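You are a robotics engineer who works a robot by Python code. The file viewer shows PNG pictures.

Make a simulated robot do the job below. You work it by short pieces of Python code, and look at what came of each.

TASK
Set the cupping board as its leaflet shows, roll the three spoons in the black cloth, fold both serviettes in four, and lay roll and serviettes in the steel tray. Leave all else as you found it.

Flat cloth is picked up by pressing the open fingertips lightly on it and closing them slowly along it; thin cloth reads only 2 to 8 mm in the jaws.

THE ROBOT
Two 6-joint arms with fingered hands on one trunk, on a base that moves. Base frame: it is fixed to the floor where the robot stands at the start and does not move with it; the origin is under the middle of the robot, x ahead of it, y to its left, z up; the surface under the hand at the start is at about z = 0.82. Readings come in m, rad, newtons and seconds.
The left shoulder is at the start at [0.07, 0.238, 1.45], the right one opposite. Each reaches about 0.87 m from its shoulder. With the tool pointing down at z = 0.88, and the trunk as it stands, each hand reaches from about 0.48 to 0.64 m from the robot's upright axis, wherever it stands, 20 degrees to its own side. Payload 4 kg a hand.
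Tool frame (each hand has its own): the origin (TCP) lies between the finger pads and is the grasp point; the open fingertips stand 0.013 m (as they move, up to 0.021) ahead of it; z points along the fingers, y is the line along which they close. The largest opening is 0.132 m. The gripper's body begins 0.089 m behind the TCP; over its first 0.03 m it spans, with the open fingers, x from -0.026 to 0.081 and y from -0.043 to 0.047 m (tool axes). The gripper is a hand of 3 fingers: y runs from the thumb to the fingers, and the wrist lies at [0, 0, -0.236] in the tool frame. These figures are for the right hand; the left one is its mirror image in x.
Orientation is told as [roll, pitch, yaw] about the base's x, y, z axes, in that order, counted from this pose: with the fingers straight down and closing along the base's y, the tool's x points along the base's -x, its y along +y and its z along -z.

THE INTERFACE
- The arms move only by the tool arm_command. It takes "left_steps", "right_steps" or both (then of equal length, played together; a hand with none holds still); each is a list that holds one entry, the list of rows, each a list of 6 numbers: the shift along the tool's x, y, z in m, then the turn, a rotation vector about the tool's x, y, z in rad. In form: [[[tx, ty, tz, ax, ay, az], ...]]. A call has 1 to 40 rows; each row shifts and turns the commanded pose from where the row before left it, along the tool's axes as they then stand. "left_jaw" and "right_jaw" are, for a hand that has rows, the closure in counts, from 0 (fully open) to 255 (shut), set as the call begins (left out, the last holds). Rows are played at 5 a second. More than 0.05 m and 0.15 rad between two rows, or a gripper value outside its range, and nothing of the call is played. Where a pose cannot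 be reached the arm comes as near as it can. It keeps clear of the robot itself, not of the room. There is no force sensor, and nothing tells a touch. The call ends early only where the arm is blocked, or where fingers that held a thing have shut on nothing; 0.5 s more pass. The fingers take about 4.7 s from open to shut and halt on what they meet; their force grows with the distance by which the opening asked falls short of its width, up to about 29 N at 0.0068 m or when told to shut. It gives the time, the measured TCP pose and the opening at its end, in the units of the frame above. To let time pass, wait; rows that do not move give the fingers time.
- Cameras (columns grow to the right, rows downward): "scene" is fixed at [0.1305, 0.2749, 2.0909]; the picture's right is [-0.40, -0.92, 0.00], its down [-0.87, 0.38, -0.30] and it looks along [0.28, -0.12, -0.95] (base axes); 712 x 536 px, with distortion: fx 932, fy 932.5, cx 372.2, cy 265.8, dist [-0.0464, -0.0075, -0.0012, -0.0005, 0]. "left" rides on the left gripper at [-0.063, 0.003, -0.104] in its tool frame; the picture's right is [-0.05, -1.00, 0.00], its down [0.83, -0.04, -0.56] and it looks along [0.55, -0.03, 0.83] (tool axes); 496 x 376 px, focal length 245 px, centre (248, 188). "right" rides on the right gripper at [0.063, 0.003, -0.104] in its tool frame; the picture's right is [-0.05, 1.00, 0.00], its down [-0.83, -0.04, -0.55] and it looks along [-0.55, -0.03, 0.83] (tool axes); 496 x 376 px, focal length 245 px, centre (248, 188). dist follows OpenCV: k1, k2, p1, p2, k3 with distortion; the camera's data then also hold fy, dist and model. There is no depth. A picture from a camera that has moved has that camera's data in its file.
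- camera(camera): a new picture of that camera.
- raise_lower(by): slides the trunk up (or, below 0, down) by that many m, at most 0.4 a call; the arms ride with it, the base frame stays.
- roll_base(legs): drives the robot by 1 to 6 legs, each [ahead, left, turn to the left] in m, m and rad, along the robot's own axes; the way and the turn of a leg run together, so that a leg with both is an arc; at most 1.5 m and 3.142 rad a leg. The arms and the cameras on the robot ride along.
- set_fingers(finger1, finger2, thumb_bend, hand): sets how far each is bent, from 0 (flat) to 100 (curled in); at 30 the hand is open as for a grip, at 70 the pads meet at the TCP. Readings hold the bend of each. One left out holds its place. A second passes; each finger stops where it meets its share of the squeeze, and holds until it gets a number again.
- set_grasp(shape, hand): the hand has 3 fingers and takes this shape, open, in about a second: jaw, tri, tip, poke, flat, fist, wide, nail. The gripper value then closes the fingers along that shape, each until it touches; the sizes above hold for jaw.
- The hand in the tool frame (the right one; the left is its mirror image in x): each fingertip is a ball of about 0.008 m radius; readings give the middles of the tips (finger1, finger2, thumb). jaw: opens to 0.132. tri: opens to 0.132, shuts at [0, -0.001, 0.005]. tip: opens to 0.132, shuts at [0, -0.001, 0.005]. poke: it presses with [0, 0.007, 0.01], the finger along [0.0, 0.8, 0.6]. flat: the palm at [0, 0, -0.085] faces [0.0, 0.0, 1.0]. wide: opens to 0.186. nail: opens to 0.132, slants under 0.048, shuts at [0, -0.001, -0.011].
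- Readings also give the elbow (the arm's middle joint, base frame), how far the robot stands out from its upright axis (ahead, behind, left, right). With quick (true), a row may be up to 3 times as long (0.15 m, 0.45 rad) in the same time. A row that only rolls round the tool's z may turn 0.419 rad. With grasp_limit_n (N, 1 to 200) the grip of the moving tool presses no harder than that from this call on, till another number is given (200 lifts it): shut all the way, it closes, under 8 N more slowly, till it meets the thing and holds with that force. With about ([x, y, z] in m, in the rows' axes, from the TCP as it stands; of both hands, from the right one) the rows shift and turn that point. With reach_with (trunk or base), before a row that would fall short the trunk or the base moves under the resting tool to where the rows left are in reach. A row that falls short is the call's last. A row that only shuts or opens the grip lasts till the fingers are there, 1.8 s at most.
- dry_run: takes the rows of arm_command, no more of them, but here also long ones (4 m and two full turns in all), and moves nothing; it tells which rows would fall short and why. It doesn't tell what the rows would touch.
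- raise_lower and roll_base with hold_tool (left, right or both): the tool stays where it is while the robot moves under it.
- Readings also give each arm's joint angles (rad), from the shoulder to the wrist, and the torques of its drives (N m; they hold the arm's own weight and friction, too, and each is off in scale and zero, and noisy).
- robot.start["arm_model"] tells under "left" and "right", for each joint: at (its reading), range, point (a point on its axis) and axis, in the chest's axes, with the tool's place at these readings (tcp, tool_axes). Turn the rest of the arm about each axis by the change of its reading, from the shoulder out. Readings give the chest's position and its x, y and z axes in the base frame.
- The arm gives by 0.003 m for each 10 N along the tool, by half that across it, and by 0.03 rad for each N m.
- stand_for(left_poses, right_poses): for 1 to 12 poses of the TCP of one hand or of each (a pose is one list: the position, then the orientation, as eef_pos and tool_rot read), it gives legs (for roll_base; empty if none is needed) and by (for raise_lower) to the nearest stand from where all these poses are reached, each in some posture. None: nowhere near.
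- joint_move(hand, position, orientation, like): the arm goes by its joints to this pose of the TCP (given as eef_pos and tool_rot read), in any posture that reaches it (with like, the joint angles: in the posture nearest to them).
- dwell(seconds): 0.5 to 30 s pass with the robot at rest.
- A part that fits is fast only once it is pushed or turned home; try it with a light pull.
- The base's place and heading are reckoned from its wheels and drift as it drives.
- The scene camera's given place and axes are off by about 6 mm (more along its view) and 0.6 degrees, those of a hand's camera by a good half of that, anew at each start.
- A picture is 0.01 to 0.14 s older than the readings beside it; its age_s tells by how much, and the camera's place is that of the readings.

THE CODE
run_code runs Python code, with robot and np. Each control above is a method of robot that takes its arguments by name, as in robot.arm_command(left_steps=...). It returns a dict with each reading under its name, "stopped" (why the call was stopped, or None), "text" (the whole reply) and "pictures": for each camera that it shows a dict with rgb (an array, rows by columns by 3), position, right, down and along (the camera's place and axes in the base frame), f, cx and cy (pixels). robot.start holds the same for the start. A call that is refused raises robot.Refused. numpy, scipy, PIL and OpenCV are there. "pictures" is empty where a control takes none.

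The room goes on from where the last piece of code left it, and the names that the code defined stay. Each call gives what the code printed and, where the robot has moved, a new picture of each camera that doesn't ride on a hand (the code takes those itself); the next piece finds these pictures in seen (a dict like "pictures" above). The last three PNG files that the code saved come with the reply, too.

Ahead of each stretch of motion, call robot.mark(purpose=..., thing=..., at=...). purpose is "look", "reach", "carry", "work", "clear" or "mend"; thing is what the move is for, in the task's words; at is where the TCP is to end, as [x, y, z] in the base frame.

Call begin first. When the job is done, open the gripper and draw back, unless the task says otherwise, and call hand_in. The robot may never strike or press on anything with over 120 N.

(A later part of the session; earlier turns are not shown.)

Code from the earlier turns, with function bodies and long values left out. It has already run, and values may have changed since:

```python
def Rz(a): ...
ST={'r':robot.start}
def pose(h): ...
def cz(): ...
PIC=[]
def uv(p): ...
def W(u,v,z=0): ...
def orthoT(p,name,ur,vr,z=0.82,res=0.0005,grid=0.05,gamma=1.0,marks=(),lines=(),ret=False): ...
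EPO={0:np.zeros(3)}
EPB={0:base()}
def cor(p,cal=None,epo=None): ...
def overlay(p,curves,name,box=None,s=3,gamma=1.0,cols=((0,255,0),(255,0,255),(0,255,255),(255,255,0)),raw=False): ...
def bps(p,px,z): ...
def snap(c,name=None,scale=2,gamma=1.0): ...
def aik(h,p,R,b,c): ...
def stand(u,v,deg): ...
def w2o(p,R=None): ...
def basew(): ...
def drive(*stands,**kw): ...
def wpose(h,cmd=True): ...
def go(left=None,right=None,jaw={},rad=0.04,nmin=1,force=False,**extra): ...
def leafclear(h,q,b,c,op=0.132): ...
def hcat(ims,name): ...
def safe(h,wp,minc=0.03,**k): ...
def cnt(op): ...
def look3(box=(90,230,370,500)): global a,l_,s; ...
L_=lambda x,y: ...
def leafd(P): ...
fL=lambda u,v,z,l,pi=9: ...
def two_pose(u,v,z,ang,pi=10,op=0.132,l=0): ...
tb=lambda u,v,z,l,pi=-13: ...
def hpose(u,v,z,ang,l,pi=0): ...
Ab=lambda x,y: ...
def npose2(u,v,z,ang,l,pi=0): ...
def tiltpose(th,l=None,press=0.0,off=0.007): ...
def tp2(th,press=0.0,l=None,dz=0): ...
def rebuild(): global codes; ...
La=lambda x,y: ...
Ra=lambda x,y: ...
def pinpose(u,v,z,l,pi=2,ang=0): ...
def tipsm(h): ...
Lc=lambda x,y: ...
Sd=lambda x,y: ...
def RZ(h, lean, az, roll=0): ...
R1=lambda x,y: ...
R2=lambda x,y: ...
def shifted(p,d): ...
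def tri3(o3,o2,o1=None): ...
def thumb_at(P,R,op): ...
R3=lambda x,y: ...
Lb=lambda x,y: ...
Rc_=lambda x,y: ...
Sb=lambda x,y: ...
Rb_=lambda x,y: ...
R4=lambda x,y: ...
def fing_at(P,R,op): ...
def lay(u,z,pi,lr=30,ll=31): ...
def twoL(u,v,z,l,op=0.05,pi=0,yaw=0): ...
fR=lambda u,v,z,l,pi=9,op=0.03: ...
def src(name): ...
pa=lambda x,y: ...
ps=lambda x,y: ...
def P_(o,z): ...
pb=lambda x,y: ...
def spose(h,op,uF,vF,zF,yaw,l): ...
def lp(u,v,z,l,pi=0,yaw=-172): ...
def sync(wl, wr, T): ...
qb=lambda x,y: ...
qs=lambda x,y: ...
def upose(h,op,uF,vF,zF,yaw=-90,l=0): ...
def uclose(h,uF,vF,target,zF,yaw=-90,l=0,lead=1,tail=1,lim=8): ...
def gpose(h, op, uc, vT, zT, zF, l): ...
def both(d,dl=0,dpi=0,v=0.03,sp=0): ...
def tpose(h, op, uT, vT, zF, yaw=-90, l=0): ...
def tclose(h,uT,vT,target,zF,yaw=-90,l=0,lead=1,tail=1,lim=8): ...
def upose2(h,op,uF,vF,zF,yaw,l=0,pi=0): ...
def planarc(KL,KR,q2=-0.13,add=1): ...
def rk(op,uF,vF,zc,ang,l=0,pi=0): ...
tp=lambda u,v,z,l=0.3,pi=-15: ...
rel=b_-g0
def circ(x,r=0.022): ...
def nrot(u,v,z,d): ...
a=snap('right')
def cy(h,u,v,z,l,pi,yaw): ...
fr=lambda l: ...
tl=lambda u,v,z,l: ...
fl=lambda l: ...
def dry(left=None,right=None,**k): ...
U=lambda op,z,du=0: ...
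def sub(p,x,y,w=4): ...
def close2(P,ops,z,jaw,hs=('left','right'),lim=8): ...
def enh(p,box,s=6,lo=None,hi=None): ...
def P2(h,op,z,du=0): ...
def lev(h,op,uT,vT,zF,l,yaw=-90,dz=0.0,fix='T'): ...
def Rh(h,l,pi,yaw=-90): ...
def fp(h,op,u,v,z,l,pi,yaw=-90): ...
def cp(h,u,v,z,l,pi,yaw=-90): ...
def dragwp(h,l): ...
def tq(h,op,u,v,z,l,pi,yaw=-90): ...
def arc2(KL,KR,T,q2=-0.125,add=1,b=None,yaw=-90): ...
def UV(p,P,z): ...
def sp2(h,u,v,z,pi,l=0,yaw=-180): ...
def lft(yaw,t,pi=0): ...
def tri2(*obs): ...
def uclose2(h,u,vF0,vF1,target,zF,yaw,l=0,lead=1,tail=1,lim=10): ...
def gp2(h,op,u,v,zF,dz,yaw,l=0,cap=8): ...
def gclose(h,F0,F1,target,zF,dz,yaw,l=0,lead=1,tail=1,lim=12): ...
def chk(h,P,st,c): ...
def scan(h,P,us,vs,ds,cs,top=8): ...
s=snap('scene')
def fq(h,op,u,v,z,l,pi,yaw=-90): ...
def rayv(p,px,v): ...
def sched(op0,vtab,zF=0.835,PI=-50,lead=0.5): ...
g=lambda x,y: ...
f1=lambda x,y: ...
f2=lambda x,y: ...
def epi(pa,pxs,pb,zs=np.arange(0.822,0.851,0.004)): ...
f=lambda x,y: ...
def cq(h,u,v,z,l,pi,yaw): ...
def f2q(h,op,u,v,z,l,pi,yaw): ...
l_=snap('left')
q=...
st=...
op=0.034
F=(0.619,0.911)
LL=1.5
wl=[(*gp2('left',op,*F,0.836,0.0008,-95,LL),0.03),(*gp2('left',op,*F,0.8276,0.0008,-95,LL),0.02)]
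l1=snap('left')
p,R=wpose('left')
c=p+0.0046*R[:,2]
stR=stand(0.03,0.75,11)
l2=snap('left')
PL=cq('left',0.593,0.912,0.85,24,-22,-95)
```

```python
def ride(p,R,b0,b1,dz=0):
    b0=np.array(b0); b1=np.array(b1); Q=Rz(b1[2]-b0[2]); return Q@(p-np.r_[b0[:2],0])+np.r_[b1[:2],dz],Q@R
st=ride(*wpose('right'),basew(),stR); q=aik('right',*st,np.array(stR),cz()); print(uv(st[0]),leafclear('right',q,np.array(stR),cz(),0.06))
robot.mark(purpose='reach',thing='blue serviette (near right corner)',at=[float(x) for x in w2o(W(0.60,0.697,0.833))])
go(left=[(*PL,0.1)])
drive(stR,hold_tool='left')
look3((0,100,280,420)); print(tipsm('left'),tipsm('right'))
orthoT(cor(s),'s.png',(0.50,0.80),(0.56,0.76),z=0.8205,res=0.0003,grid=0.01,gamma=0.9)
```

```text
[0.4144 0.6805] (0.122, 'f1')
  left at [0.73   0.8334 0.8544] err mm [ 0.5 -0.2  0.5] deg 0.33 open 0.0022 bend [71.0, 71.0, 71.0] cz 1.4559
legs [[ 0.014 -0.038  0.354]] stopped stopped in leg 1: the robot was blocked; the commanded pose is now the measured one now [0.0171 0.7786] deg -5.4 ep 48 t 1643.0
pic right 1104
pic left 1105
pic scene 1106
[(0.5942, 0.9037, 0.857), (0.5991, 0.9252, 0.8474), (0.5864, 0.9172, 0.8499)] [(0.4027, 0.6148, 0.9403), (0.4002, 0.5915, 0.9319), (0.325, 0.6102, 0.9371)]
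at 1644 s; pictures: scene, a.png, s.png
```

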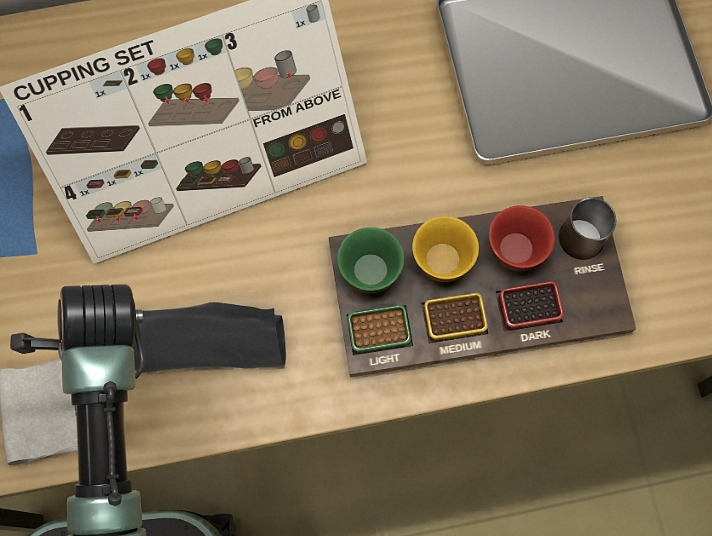

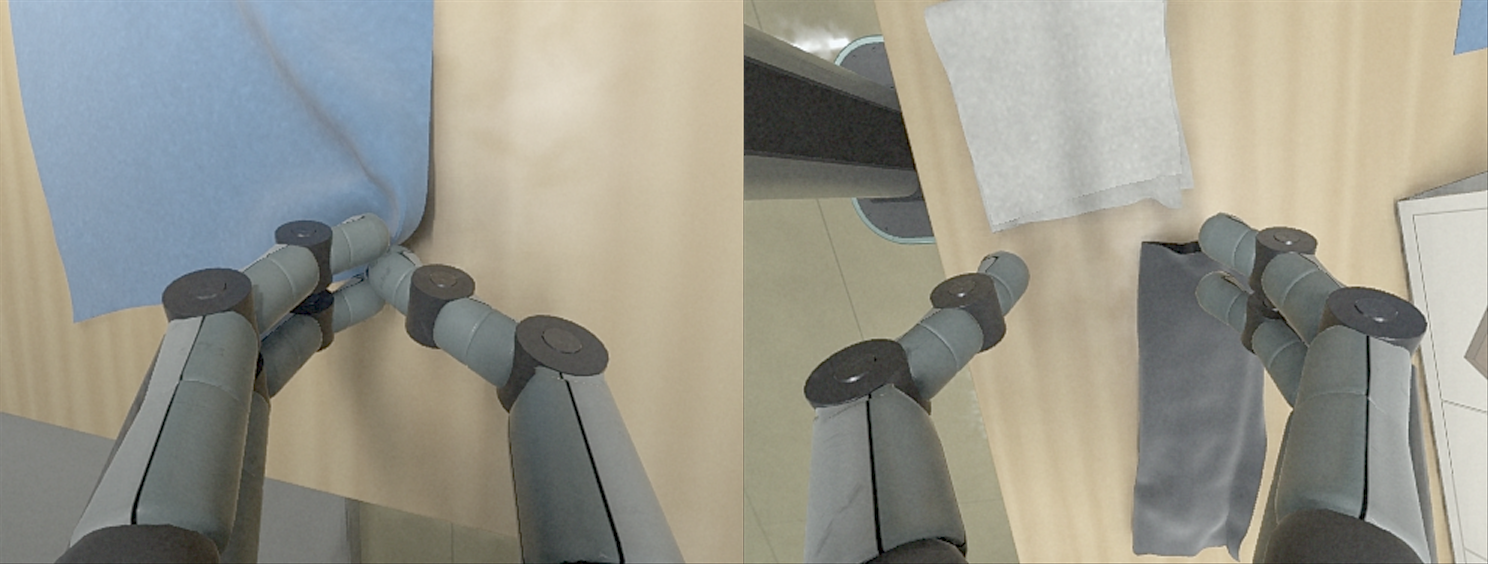

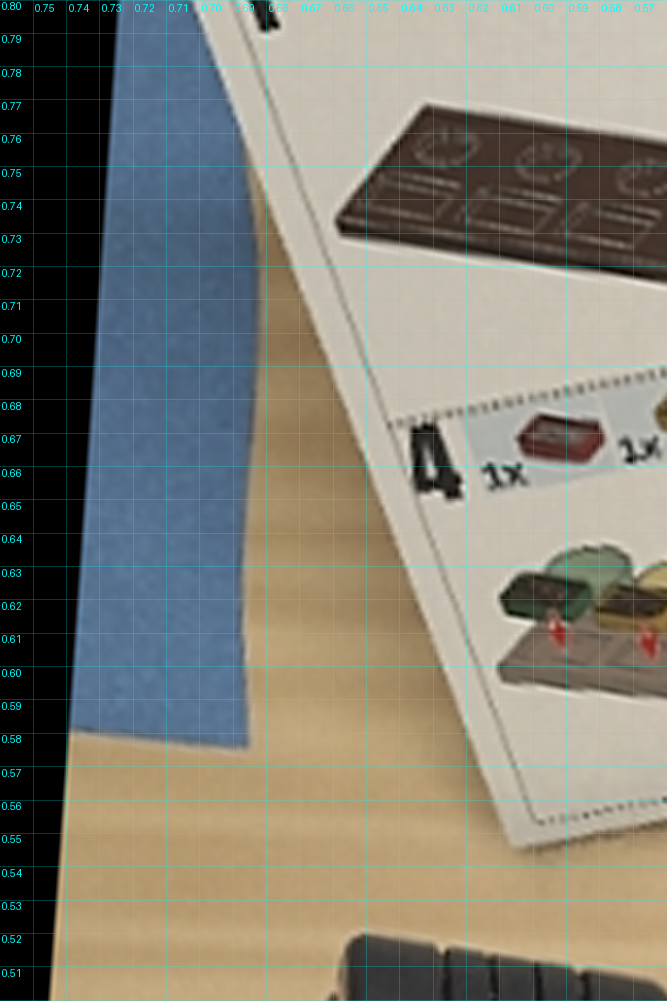

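```python
print(ST['r']['text'][:700])
# platform outline from the right camera (top of platform), and the foot
for z in (0.15,0.2,0.25,0.3): print(z,UV(PIC[1091],[((1005-744)/1.5,31/1.5),((1058-744)/1.5,60/1.5),((1070-744)/1.5,225/1.5),((1010-744)/1.5,240/1.5),((900-744)/1.5,243/1.5)],z))
print('foot tip',UV(PIC[1037],[f(1143,72),f(1130,108)],0.0),UV(PIC[1070],[f(1138,241),f(1137,272)],0.0),UV(PIC[1075],[f(257,195),f(262,220)],0.0),UV(PIC[1047],[f(968,147),f(948,155),f(988,153)],0.0))
hcat([overlay(PIC[1091],[],None,box=(40,0,260,190),s=4,gamma=0.6),overlay(PIC[1075],[],None,box=(90,60,300,260),s=4,gamma=0.6)],'a.png')
```

```text
clock: 1643.0
left_eef_pos: [0.7286, 0.8368, 0.854]
left_tool_rot: [0.422, -0.391, -1.969]
left_opening: 0.0011
left_shape: jaw
left_bend: [71.0, 72.0, 72.0]
left_fingertips: [[-0.0121, 0.0059, 0.0046], [0.0119, 0.0051, 0.0047], [0.0009, -0.0051, 0.0022]]
left_joint angles: [0.225, 0.099, 0.0, 1.122, 0.611, -1.037, -0.307]
left_joint torques: [14.75, 2.36, -0.06, 6.11, 0.36, 0.48, 0.14]
left_elbow: [0.374, 1.007, 1.152]
right_eef_pos: [0.4597, 0.5609, 0.9412]
right_tool_rot: [0.003, 0.351, -1.812]
right_opening: 0.0594
right_shape: jaw
right_bend: [52.0, 52.0, 52.0]
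right_fingertips: [[0.012, 0.0381, 0.0055], [-0.0129, 0.0379, 0.0053], [-0.0005, -0.0388, 0.0041]]
right_joint angles: [-0.173,
0.15 [(0.124, 0.917), (0.194, 0.809), (0.022, 0.486), (-0.127, 0.53), (-0.372, 0.665)]
0.2 [(0.127, 0.894), (0.193, 0.791), (0.031, 0.486), (-0.111, 0.528), (-0.342, 0.655)]
0.25 [(0.13, 0.87), (0.192, 0.774), (0.039, 0.486), (-0.094, 0.526), (-0.312, 0.645)]
0.3 [(0.132, 0.847), (0.191, 0.756), (0.047, 0.486), (-0.078, 0.523), (-0.282, 0.636)]
foot tip [(0.267, 1.005), (0.298, 1.009)] [(0.269, 0.978), (0.263, 1.012)] [(0.295, 1.003), (0.263, 1.003)] [(0.268, 0.979), (0.285, 0.965), (0.264, 1.003)]
at 1644 s; pictures: a.png
```

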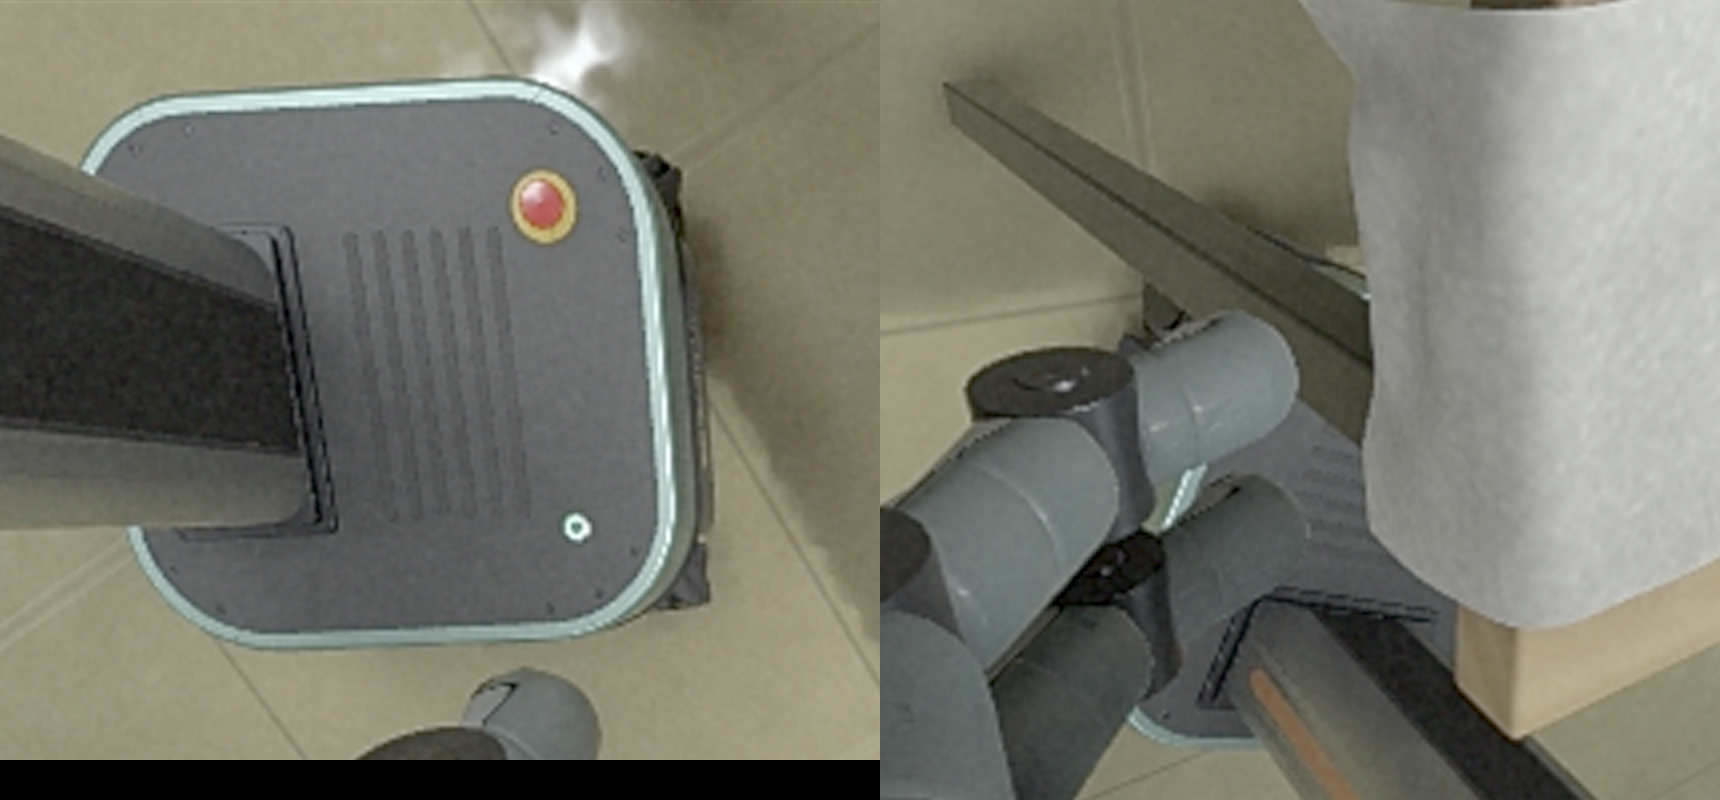

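```python
pp=PIC[1091]; b46=EPB[46]+EPO[46]; 
def inbase(X,b): d=X[:2]-b[:2]; c,s_=np.cos(b[2]),np.sin(b[2]); return round(float(c*d[0]+s_*d[1]),3),round(float(-s_*d[0]+c*d[1]),3)
for z in (0.05,0.1,0.15,0.25,0.3):
    X=bps(pp,np.array([[40+680/4,160/4],[40+710/4,605/4],[40+500/4,78/4],[40+560/4,640/4],[40+675/4,400/4]]),z); print(z,[inbase(x,b46) for x in X])
hcat([overlay(k,[],None,box=(215,125,315,215),s=7.5,gamma=0.7) for k in (PIC[1103],l_)],'a.png')
```

```text
0.05 [(0.221, 0.215), (0.22, -0.196), (0.061, 0.29), (0.062, -0.226), (0.2, 0.005)]
0.1 [(0.228, 0.199), (0.228, -0.192), (0.076, 0.27), (0.077, -0.22), (0.208, -0.001)]
0.15 [(0.236, 0.183), (0.235, -0.187), (0.091, 0.251), (0.092, -0.214), (0.216, -0.006)]
0.25 [(0.25, 0.151), (0.249, -0.179), (0.121, 0.211), (0.122, -0.203), (0.233, -0.018)]
0.3 [(0.257, 0.135), (0.257, -0.174), (0.137, 0.192), (0.137, -0.197), (0.241, -0.023)]
at 1644 s; pictures: a.png
```

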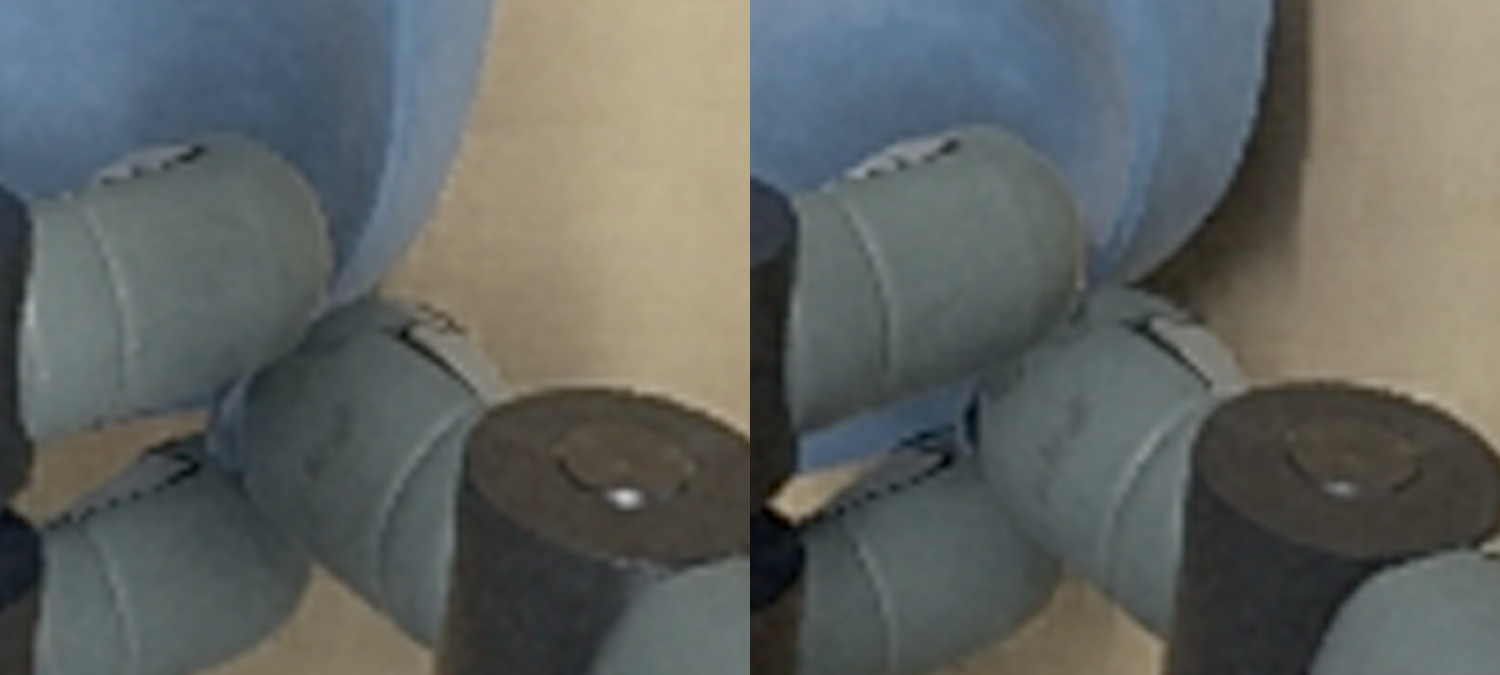

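```python
robot.mark(purpose='work',thing='blue serviette',at=[float(x) for x in w2o(W(0.50,1.0,0.845))])
stB=stand(-0.06,0.955,0)
PL=cq('left',0.497,1.0,0.842,22,-14,-92)
for t in np.linspace(0,1,5):
    b=basew()*(1-t)+np.array(stB)*t; print(aik('left',*PL,b,cz()).round(2))
wl=[(*PL,0.06)]
safe('left',wl,0.03,op=0); go(left=wl,grasp_limit_n=7)
look3((0,100,280,420)); print(tipsm('left'))
hcat([orthoT(cor(l_),None,(0.44,0.80),(0.78,1.06),z=0.8205,res=0.0005,grid=0.02,gamma=0.9),orthoT(cor(s),None,(0.44,0.80),(0.62,0.78),z=0.8205,res=0.0005,grid=0.02,gamma=0.9)],'s.png')
```

```text
[-0.02  0.28  0.    1.38  0.71 -1.16 -0.17]
[ 0.07  0.15  0.    1.32  0.57 -1.19 -0.17]
[ 0.16  0.02  0.    1.23  0.44 -1.18 -0.16]
[ 0.26 -0.09  0.    1.09  0.33 -1.13 -0.15]
[ 0.38 -0.19  0.    0.9   0.24 -1.05 -0.13]
left rows 11 margin 0.29 leaflet (0.283, 'cam', [0.583, 0.924])
  left at [0.6457 0.9365 0.8468] err mm [-1.8  2.3  0.7] deg 0.77 open 0.0 bend [71.0, 71.0, 72.0] cz 1.4559
pic right 1107
pic left 1108
pic scene 1109
[(0.4992, 0.9912, 0.8482), (0.5012, 1.0129, 0.8395), (0.4895, 1.0039, 0.8433)]
at 1646 s; pictures: scene, a.png, s.png
```

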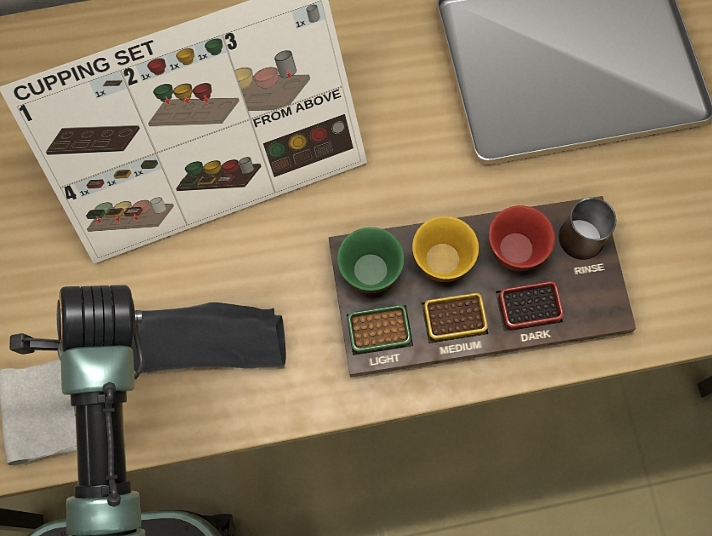

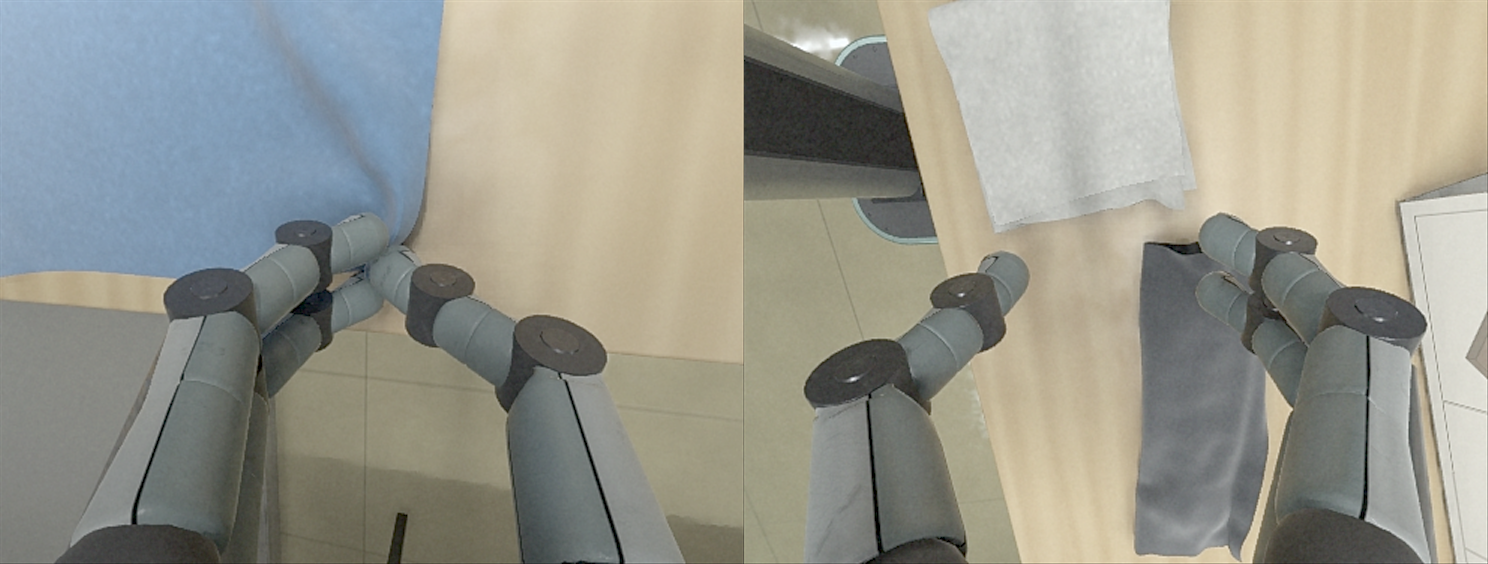

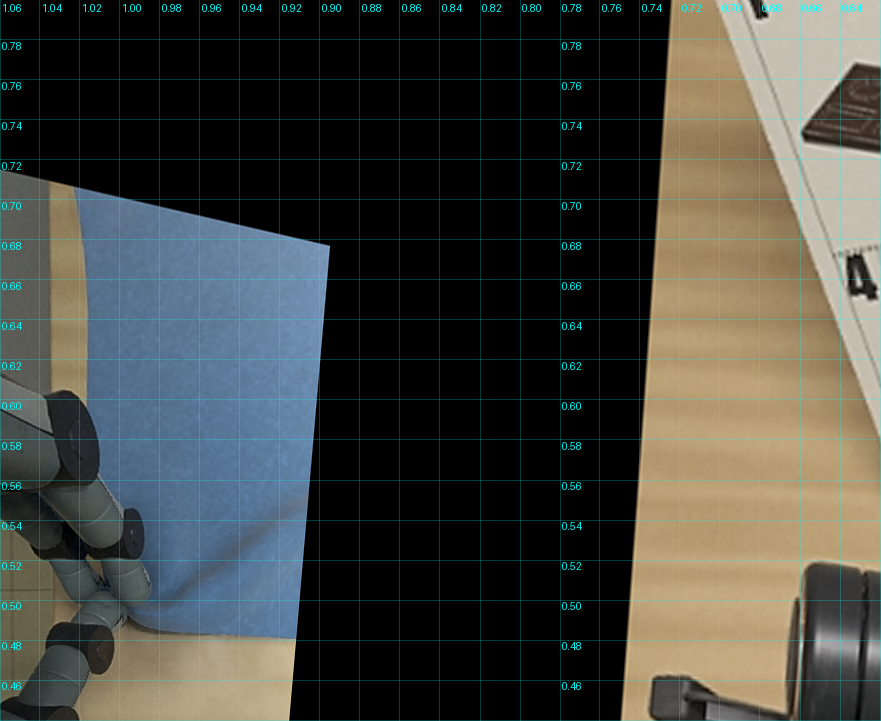

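```python
stB=stand(-0.05,0.947,0)
PL=cq('left',0.497,1.0,0.844,29,-14,-92)
print(aik('left',*PL,np.array(stB),cz()).round(2),aik('right',*gp2('right',0.034,0.512,0.79,0.828,0.0008,-88),np.array(stB),cz()).round(2))
robot.mark(purpose='reach',thing='blue serviette (near right corner)',at=[float(x) for x in w2o(W(0.495,0.79,0.833))])
go(left=[(*PL,0.1)])
drive(stand(-0.045,0.80,-3),stB,hold_tool='left')
look3((0,100,280,420)); print(tipsm('left'),tipsm('right'))
hcat([orthoT(cor(l_),None,(0.40,0.76),(0.78,1.06),z=0.8205,res=0.0005,grid=0.02,gamma=0.9),orthoT(cor(a),None,(0.26,0.62),(0.62,0.90),z=0.8205,res=0.0005,grid=0.02,gamma=0.9)],'s.png')
```

```text
[ 0.35 -0.12  0.    0.92  0.45 -1.08 -0.24] [ 0.49 -0.14  0.    0.77 -0.13 -1.27  0.07]
  left at [0.6459 0.9371 0.8479] err mm [-1.8  2.4 -0. ] deg 0.74 open 0.0 bend [71.0, 71.0, 72.0] cz 1.4559
legs [[-0.062  0.013  0.04 ]
 [-0.009  0.147  0.052]] stopped stopped in leg 1: the robot was blocked; the commanded pose is now the measured one now [0.0136 0.7762] deg -5.1 ep 49 t 1649.7
pic right 1110
pic left 1111
pic scene 1112
[(0.5016, 0.9913, 0.851), (0.5052, 1.0119, 0.8404), (0.4923, 1.0036, 0.8447)] [(0.4055, 0.6163, 0.9398), (0.4033, 0.5929, 0.9315), (0.3278, 0.6106, 0.9367)]
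at 1650 s; pictures: scene, a.png, s.png
```

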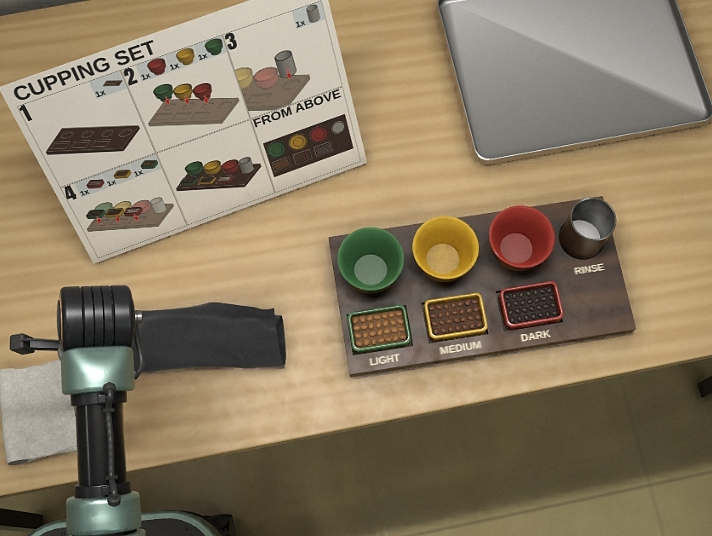

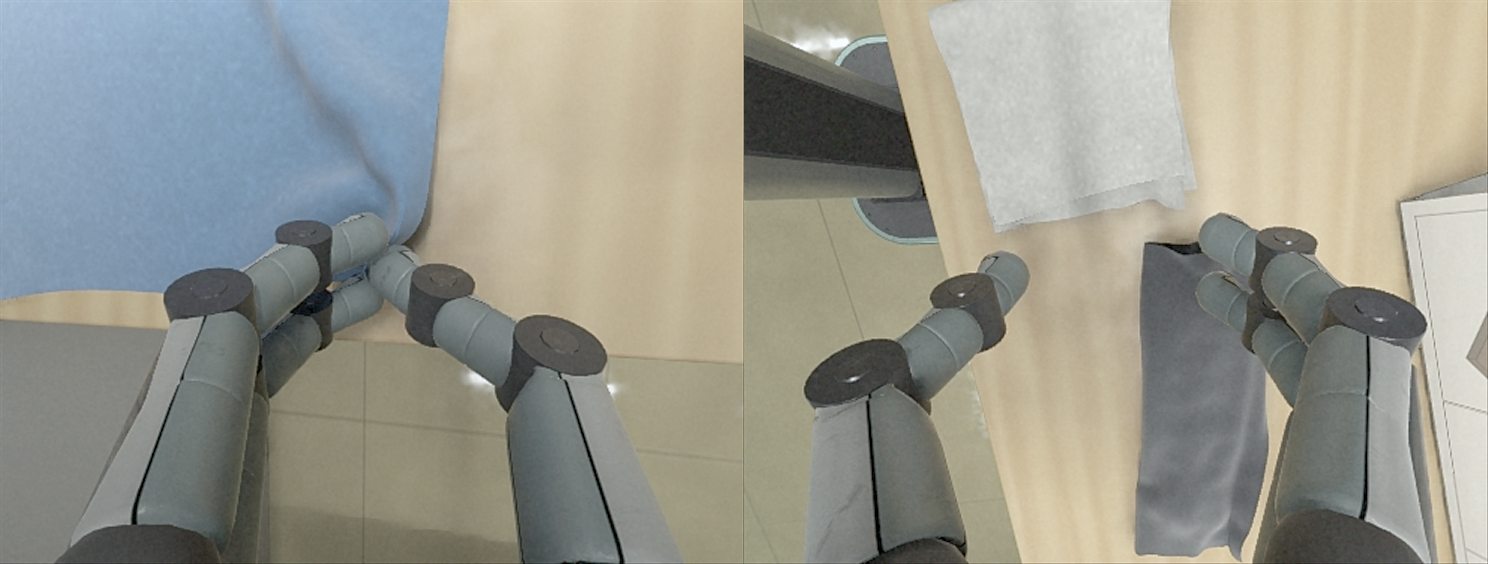

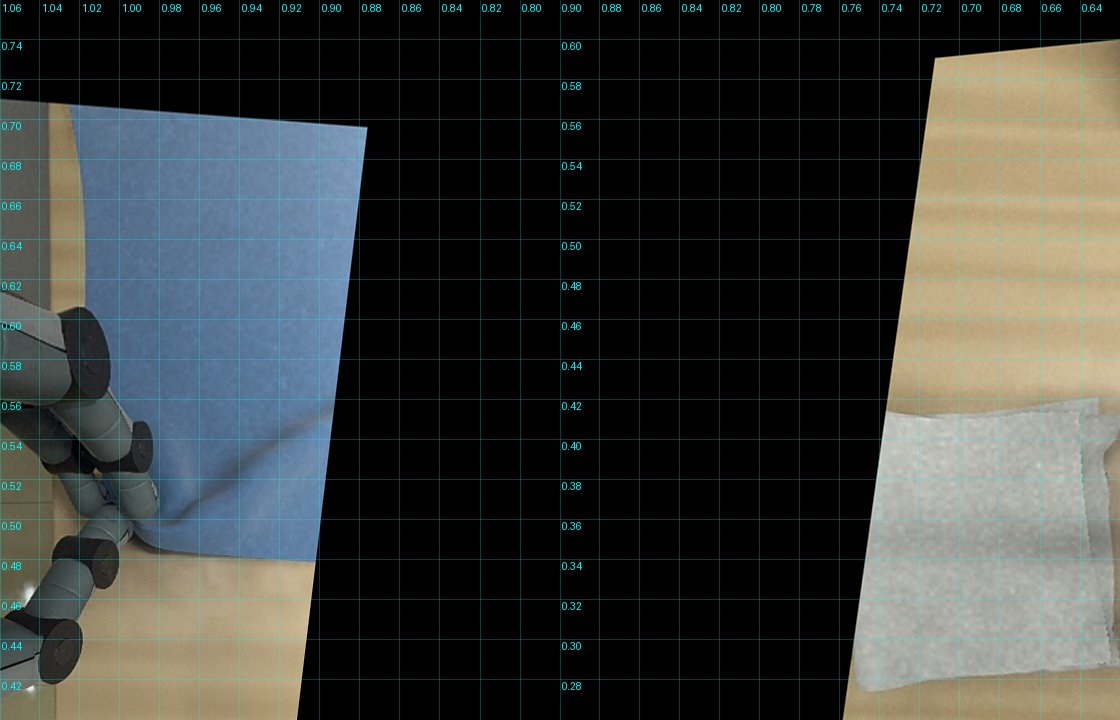

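```python
print(ST['r']['stopped']); 
b=basew(); tgt=np.array([b[0]-0.075*np.cos(b[2])+0.015*np.sin(b[2]),b[1]-0.075*np.sin(b[2])-0.015*np.cos(b[2]),b[2]])
print(aik('left',*wpose('left'),tgt,cz()).round(2))
robot.mark(purpose='mend',thing='base clear of the table leg',at=[float(x) for x in pose('left')[0]])
drive(tuple(tgt),hold_tool='left')
print(tipsm('left'))
```

```text
stopped in leg 1: the robot was blocked; the commanded pose is now the measured one
[ 0.32  0.3   0.    0.9   0.88 -1.15 -0.4 ]
legs [[-0.075 -0.015  0.   ]] stopped None now [-0.0618  0.7716] deg -5.0 ep 50 t 1652.1
[(0.4994, 0.9923, 0.8507), (0.5029, 1.0129, 0.84), (0.4901, 1.0046, 0.8444)]
at 1652 s; pictures: scene
```

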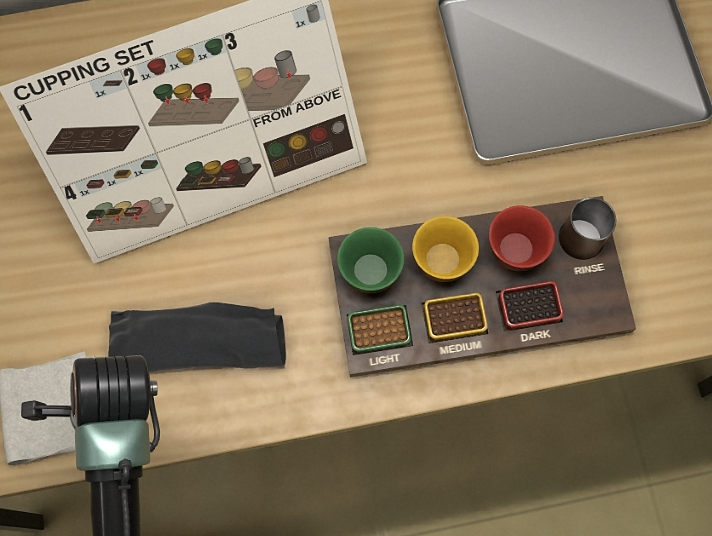

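```python
robot.mark(purpose='reach',thing='blue serviette (near right corner)',at=[float(x) for x in w2o(W(0.495,0.79,0.833))])
stB=stand(-0.06,0.947,0)
drive(stB,hold_tool='left')
op=0.04
wr=[(*cq('right',0.43,0.785,0.91,8,0,-88),0.12),(*gp2('right',op,0.505,0.785,0.865,0.0008,-88,2),0.08)]
safe('right',wr,0.03,op=op,rad=0.02); go(right=wr,rad=0.02,jaw={'right':cnt(op)})
look3((0,100,280,420)); print(tipsm('left'),tipsm('right'))
hcat([orthoT(cor(l_),None,(0.40,0.76),(0.78,1.06),z=0.8205,res=0.0005,grid=0.02,gamma=0.9),orthoT(cor(a),None,(0.40,0.58),(0.70,0.88),z=0.8205,res=0.00025,grid=0.01,gamma=0.9)],'s.png')
```

```text
legs [[-0.006  0.175  0.088]] stopped None now [-0.0616  0.9464] deg 0.3 ep 51 t 1656.5
right rows 11 margin 0.05 leaflet (0.153, 'f1', [0.477, 0.784])
  right at [0.5976 0.7216 0.8701] err mm [0.1 0.4 0.1] deg 0.19 open 0.0389 bend [58.0, 58.0, 58.0] cz 1.4559
pic right 1113
pic left 1114
pic scene 1115
[(0.498, 0.9915, 0.8509), (0.5014, 1.0121, 0.8402), (0.4886, 1.0038, 0.8446)] [(0.5032, 0.7975, 0.8656), (0.5054, 0.7735, 0.8635), (0.4484, 0.7829, 0.866)]
at 1659 s; pictures: scene, a.png, s.png
```

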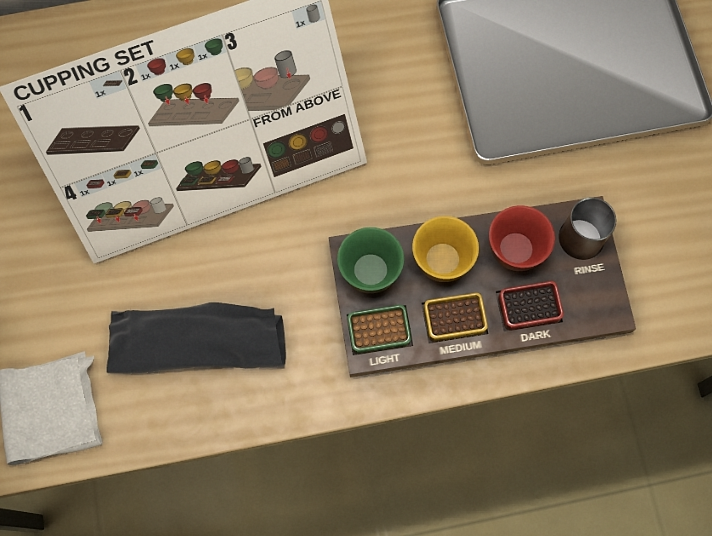

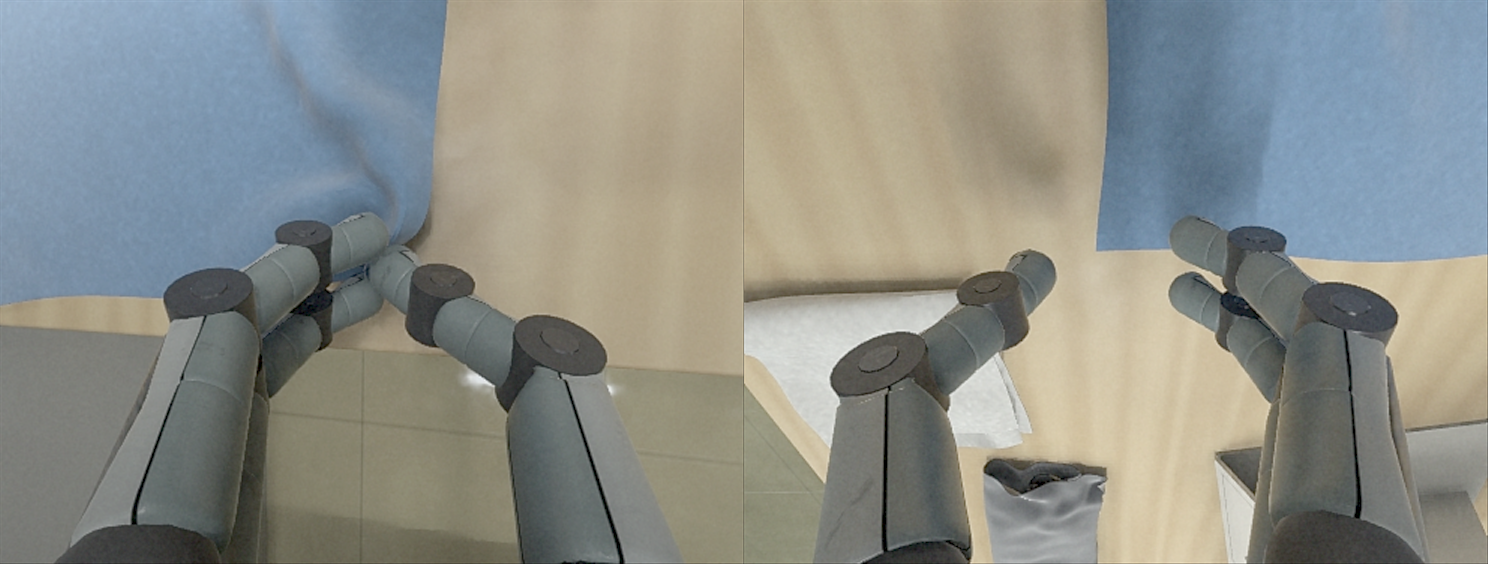

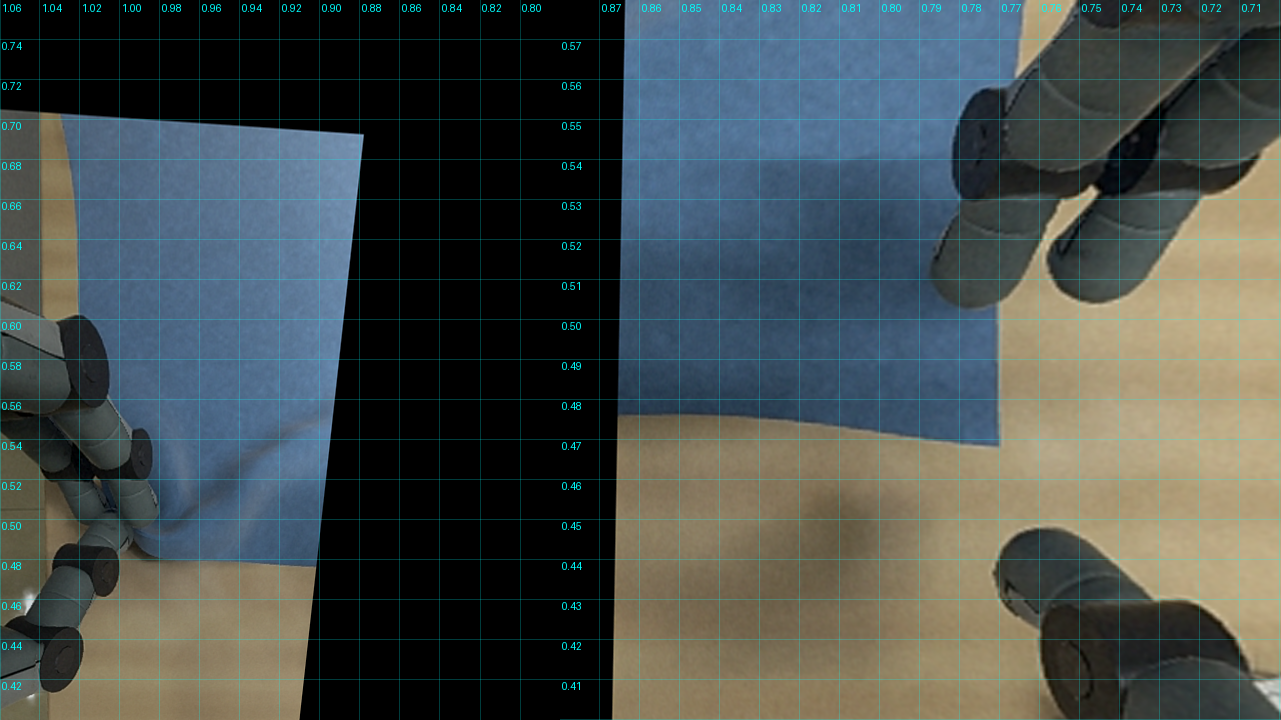

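```python
F=(0.514,0.791); LR=0.5
wr=[(*gp2('right',op,*F,0.838,0.0008,-88,LR),0.05),(*gp2('right',op,*F,0.8276,0.0008,-88,LR),0.02)]
safe('right',wr,0.03,op=op,rad=0.003); go(right=wr,rad=0.003,grasp_limit_n=12)
a1=snap('right'); print(tipsm('right'))
robot.mark(purpose='work',thing='blue serviette (near right corner)',at=[float(x) for x in w2o(W(0.495,0.791,0.833))])
gclose('right',F,(0.509,0.791),0.017,0.8278,0.0008,-88,LR,tail=1,lim=12)
a2=snap('right'); print(tipsm('right'))
hcat([overlay(k,[],None,box=(100,20,400,300),s=2.6,gamma=0.8) for k in (a1,a2)],'a.png')
```

```text
right rows 6 margin 0.04 leaflet (0.155, 'f1', [0.48, 0.786])
  right at [0.6084 0.7265 0.8345] err mm [1.1 0.5 1.9] deg 0.32 open 0.0389 bend [58.0, 59.0, 58.0] cz 1.456
pic right 1116
[(0.5132, 0.8037, 0.8298), (0.5146, 0.7797, 0.8297), (0.4585, 0.7892, 0.8302)]
  right at [0.6142 0.7258 0.834 ] err mm [0.4 0.3 1.2] deg 0.22 open 0.0101 bend [68.0, 68.0, 67.0] cz 1.4559
pic right 1117
[(0.5041, 0.8027, 0.8293), (0.5051, 0.7801, 0.8306), (0.4829, 0.7898, 0.8311)]
at 1663 s; pictures: scene, a.png
```

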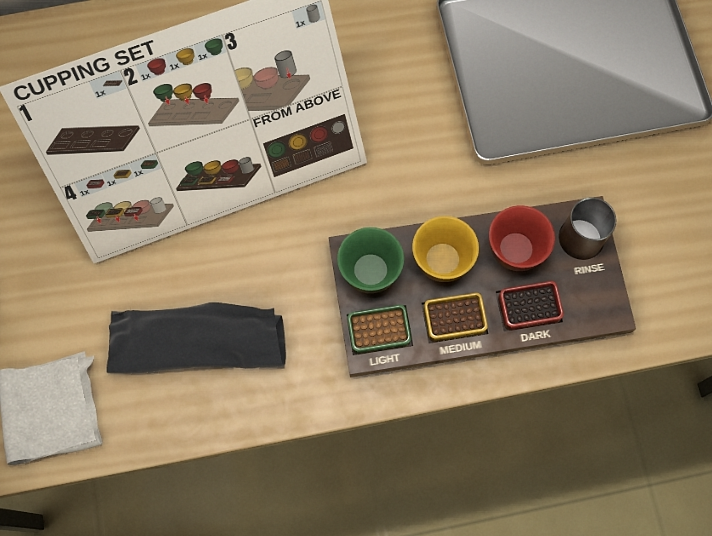

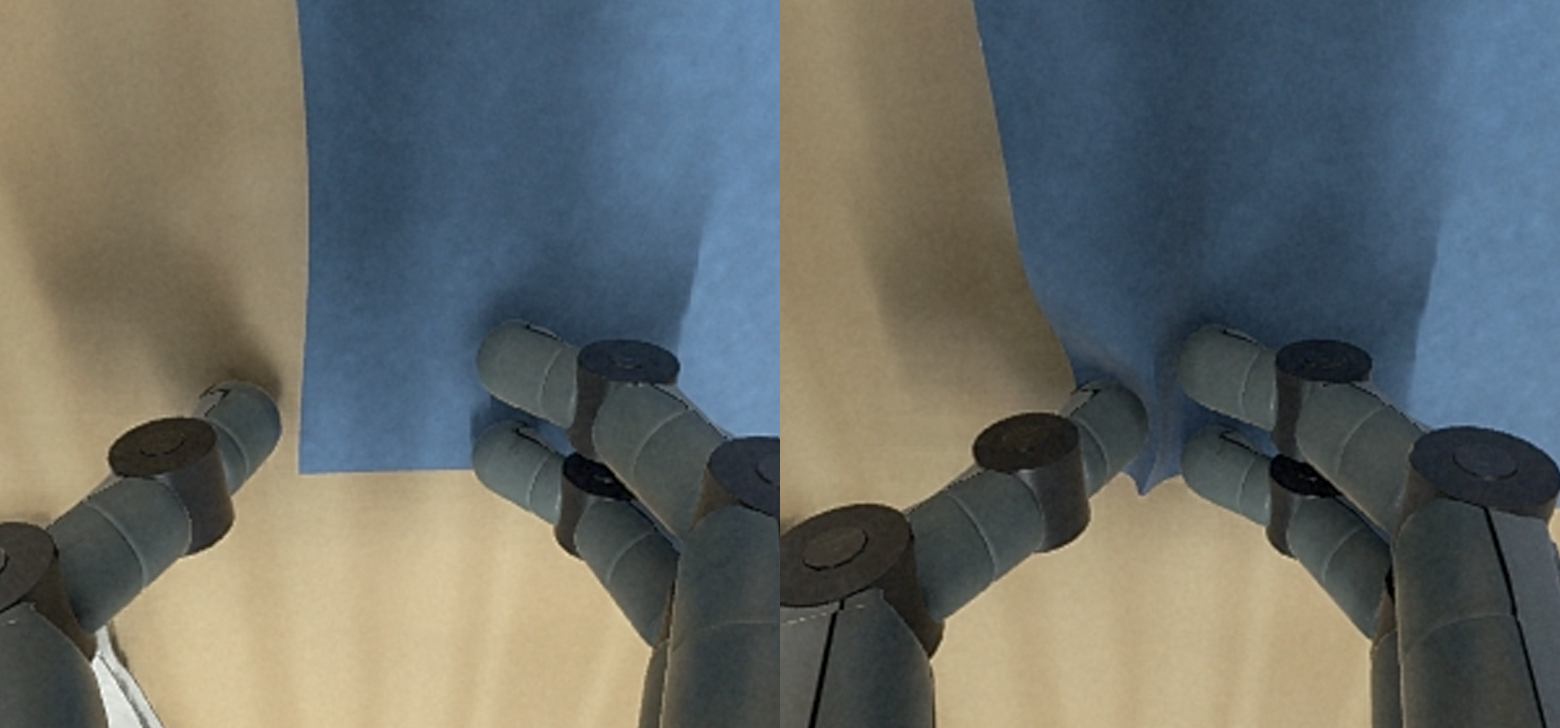

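```python
gclose('right',(0.507,0.791),(0.504,0.791),0.0,0.8280,0.0008,-88,LR,tail=2,lim=8)
a1=snap('right'); print(tipsm('right'))
p,R=wpose('right'); c=p+0.0046*R[:,2]; print(uv(c),c[2])
robot.mark(purpose='work',thing='blue serviette (first fold)',at=[float(x) for x in w2o(W(0.39,0.895,0.845))])
go(right=[(*cq('right',0.495,0.790,0.846,5,-6,-89),0.03)])
look3((0,100,280,420)); print(tipsm('right'),tipsm('left'))
hcat([overlay(k,[],None,box=(100,20,400,300),s=2.6,gamma=0.8) for k in (l_,a)],'a.png')
src('arc2'); src('sync')
```

```text
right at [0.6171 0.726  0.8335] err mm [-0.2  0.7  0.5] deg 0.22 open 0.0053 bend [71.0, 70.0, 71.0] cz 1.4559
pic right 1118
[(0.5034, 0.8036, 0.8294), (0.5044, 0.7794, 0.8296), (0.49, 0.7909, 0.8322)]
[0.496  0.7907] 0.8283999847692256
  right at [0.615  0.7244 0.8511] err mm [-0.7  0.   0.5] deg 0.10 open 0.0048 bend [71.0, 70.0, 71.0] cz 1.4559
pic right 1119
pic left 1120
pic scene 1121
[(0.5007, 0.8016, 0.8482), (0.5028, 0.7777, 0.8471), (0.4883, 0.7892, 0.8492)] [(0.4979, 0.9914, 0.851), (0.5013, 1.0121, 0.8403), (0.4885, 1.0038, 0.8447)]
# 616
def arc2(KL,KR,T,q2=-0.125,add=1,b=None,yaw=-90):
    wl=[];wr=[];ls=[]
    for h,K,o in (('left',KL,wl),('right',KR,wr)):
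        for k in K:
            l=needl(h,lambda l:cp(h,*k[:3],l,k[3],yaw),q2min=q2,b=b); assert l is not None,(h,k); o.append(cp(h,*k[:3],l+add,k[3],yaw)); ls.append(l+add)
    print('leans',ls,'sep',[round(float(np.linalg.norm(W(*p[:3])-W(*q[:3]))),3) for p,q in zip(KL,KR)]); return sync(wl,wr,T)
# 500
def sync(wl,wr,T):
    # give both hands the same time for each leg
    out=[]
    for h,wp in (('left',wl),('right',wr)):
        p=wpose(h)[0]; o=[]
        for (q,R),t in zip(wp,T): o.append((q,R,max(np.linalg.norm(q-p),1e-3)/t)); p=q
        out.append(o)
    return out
at 1665 s; pictures: scene, s.png, a.png
```

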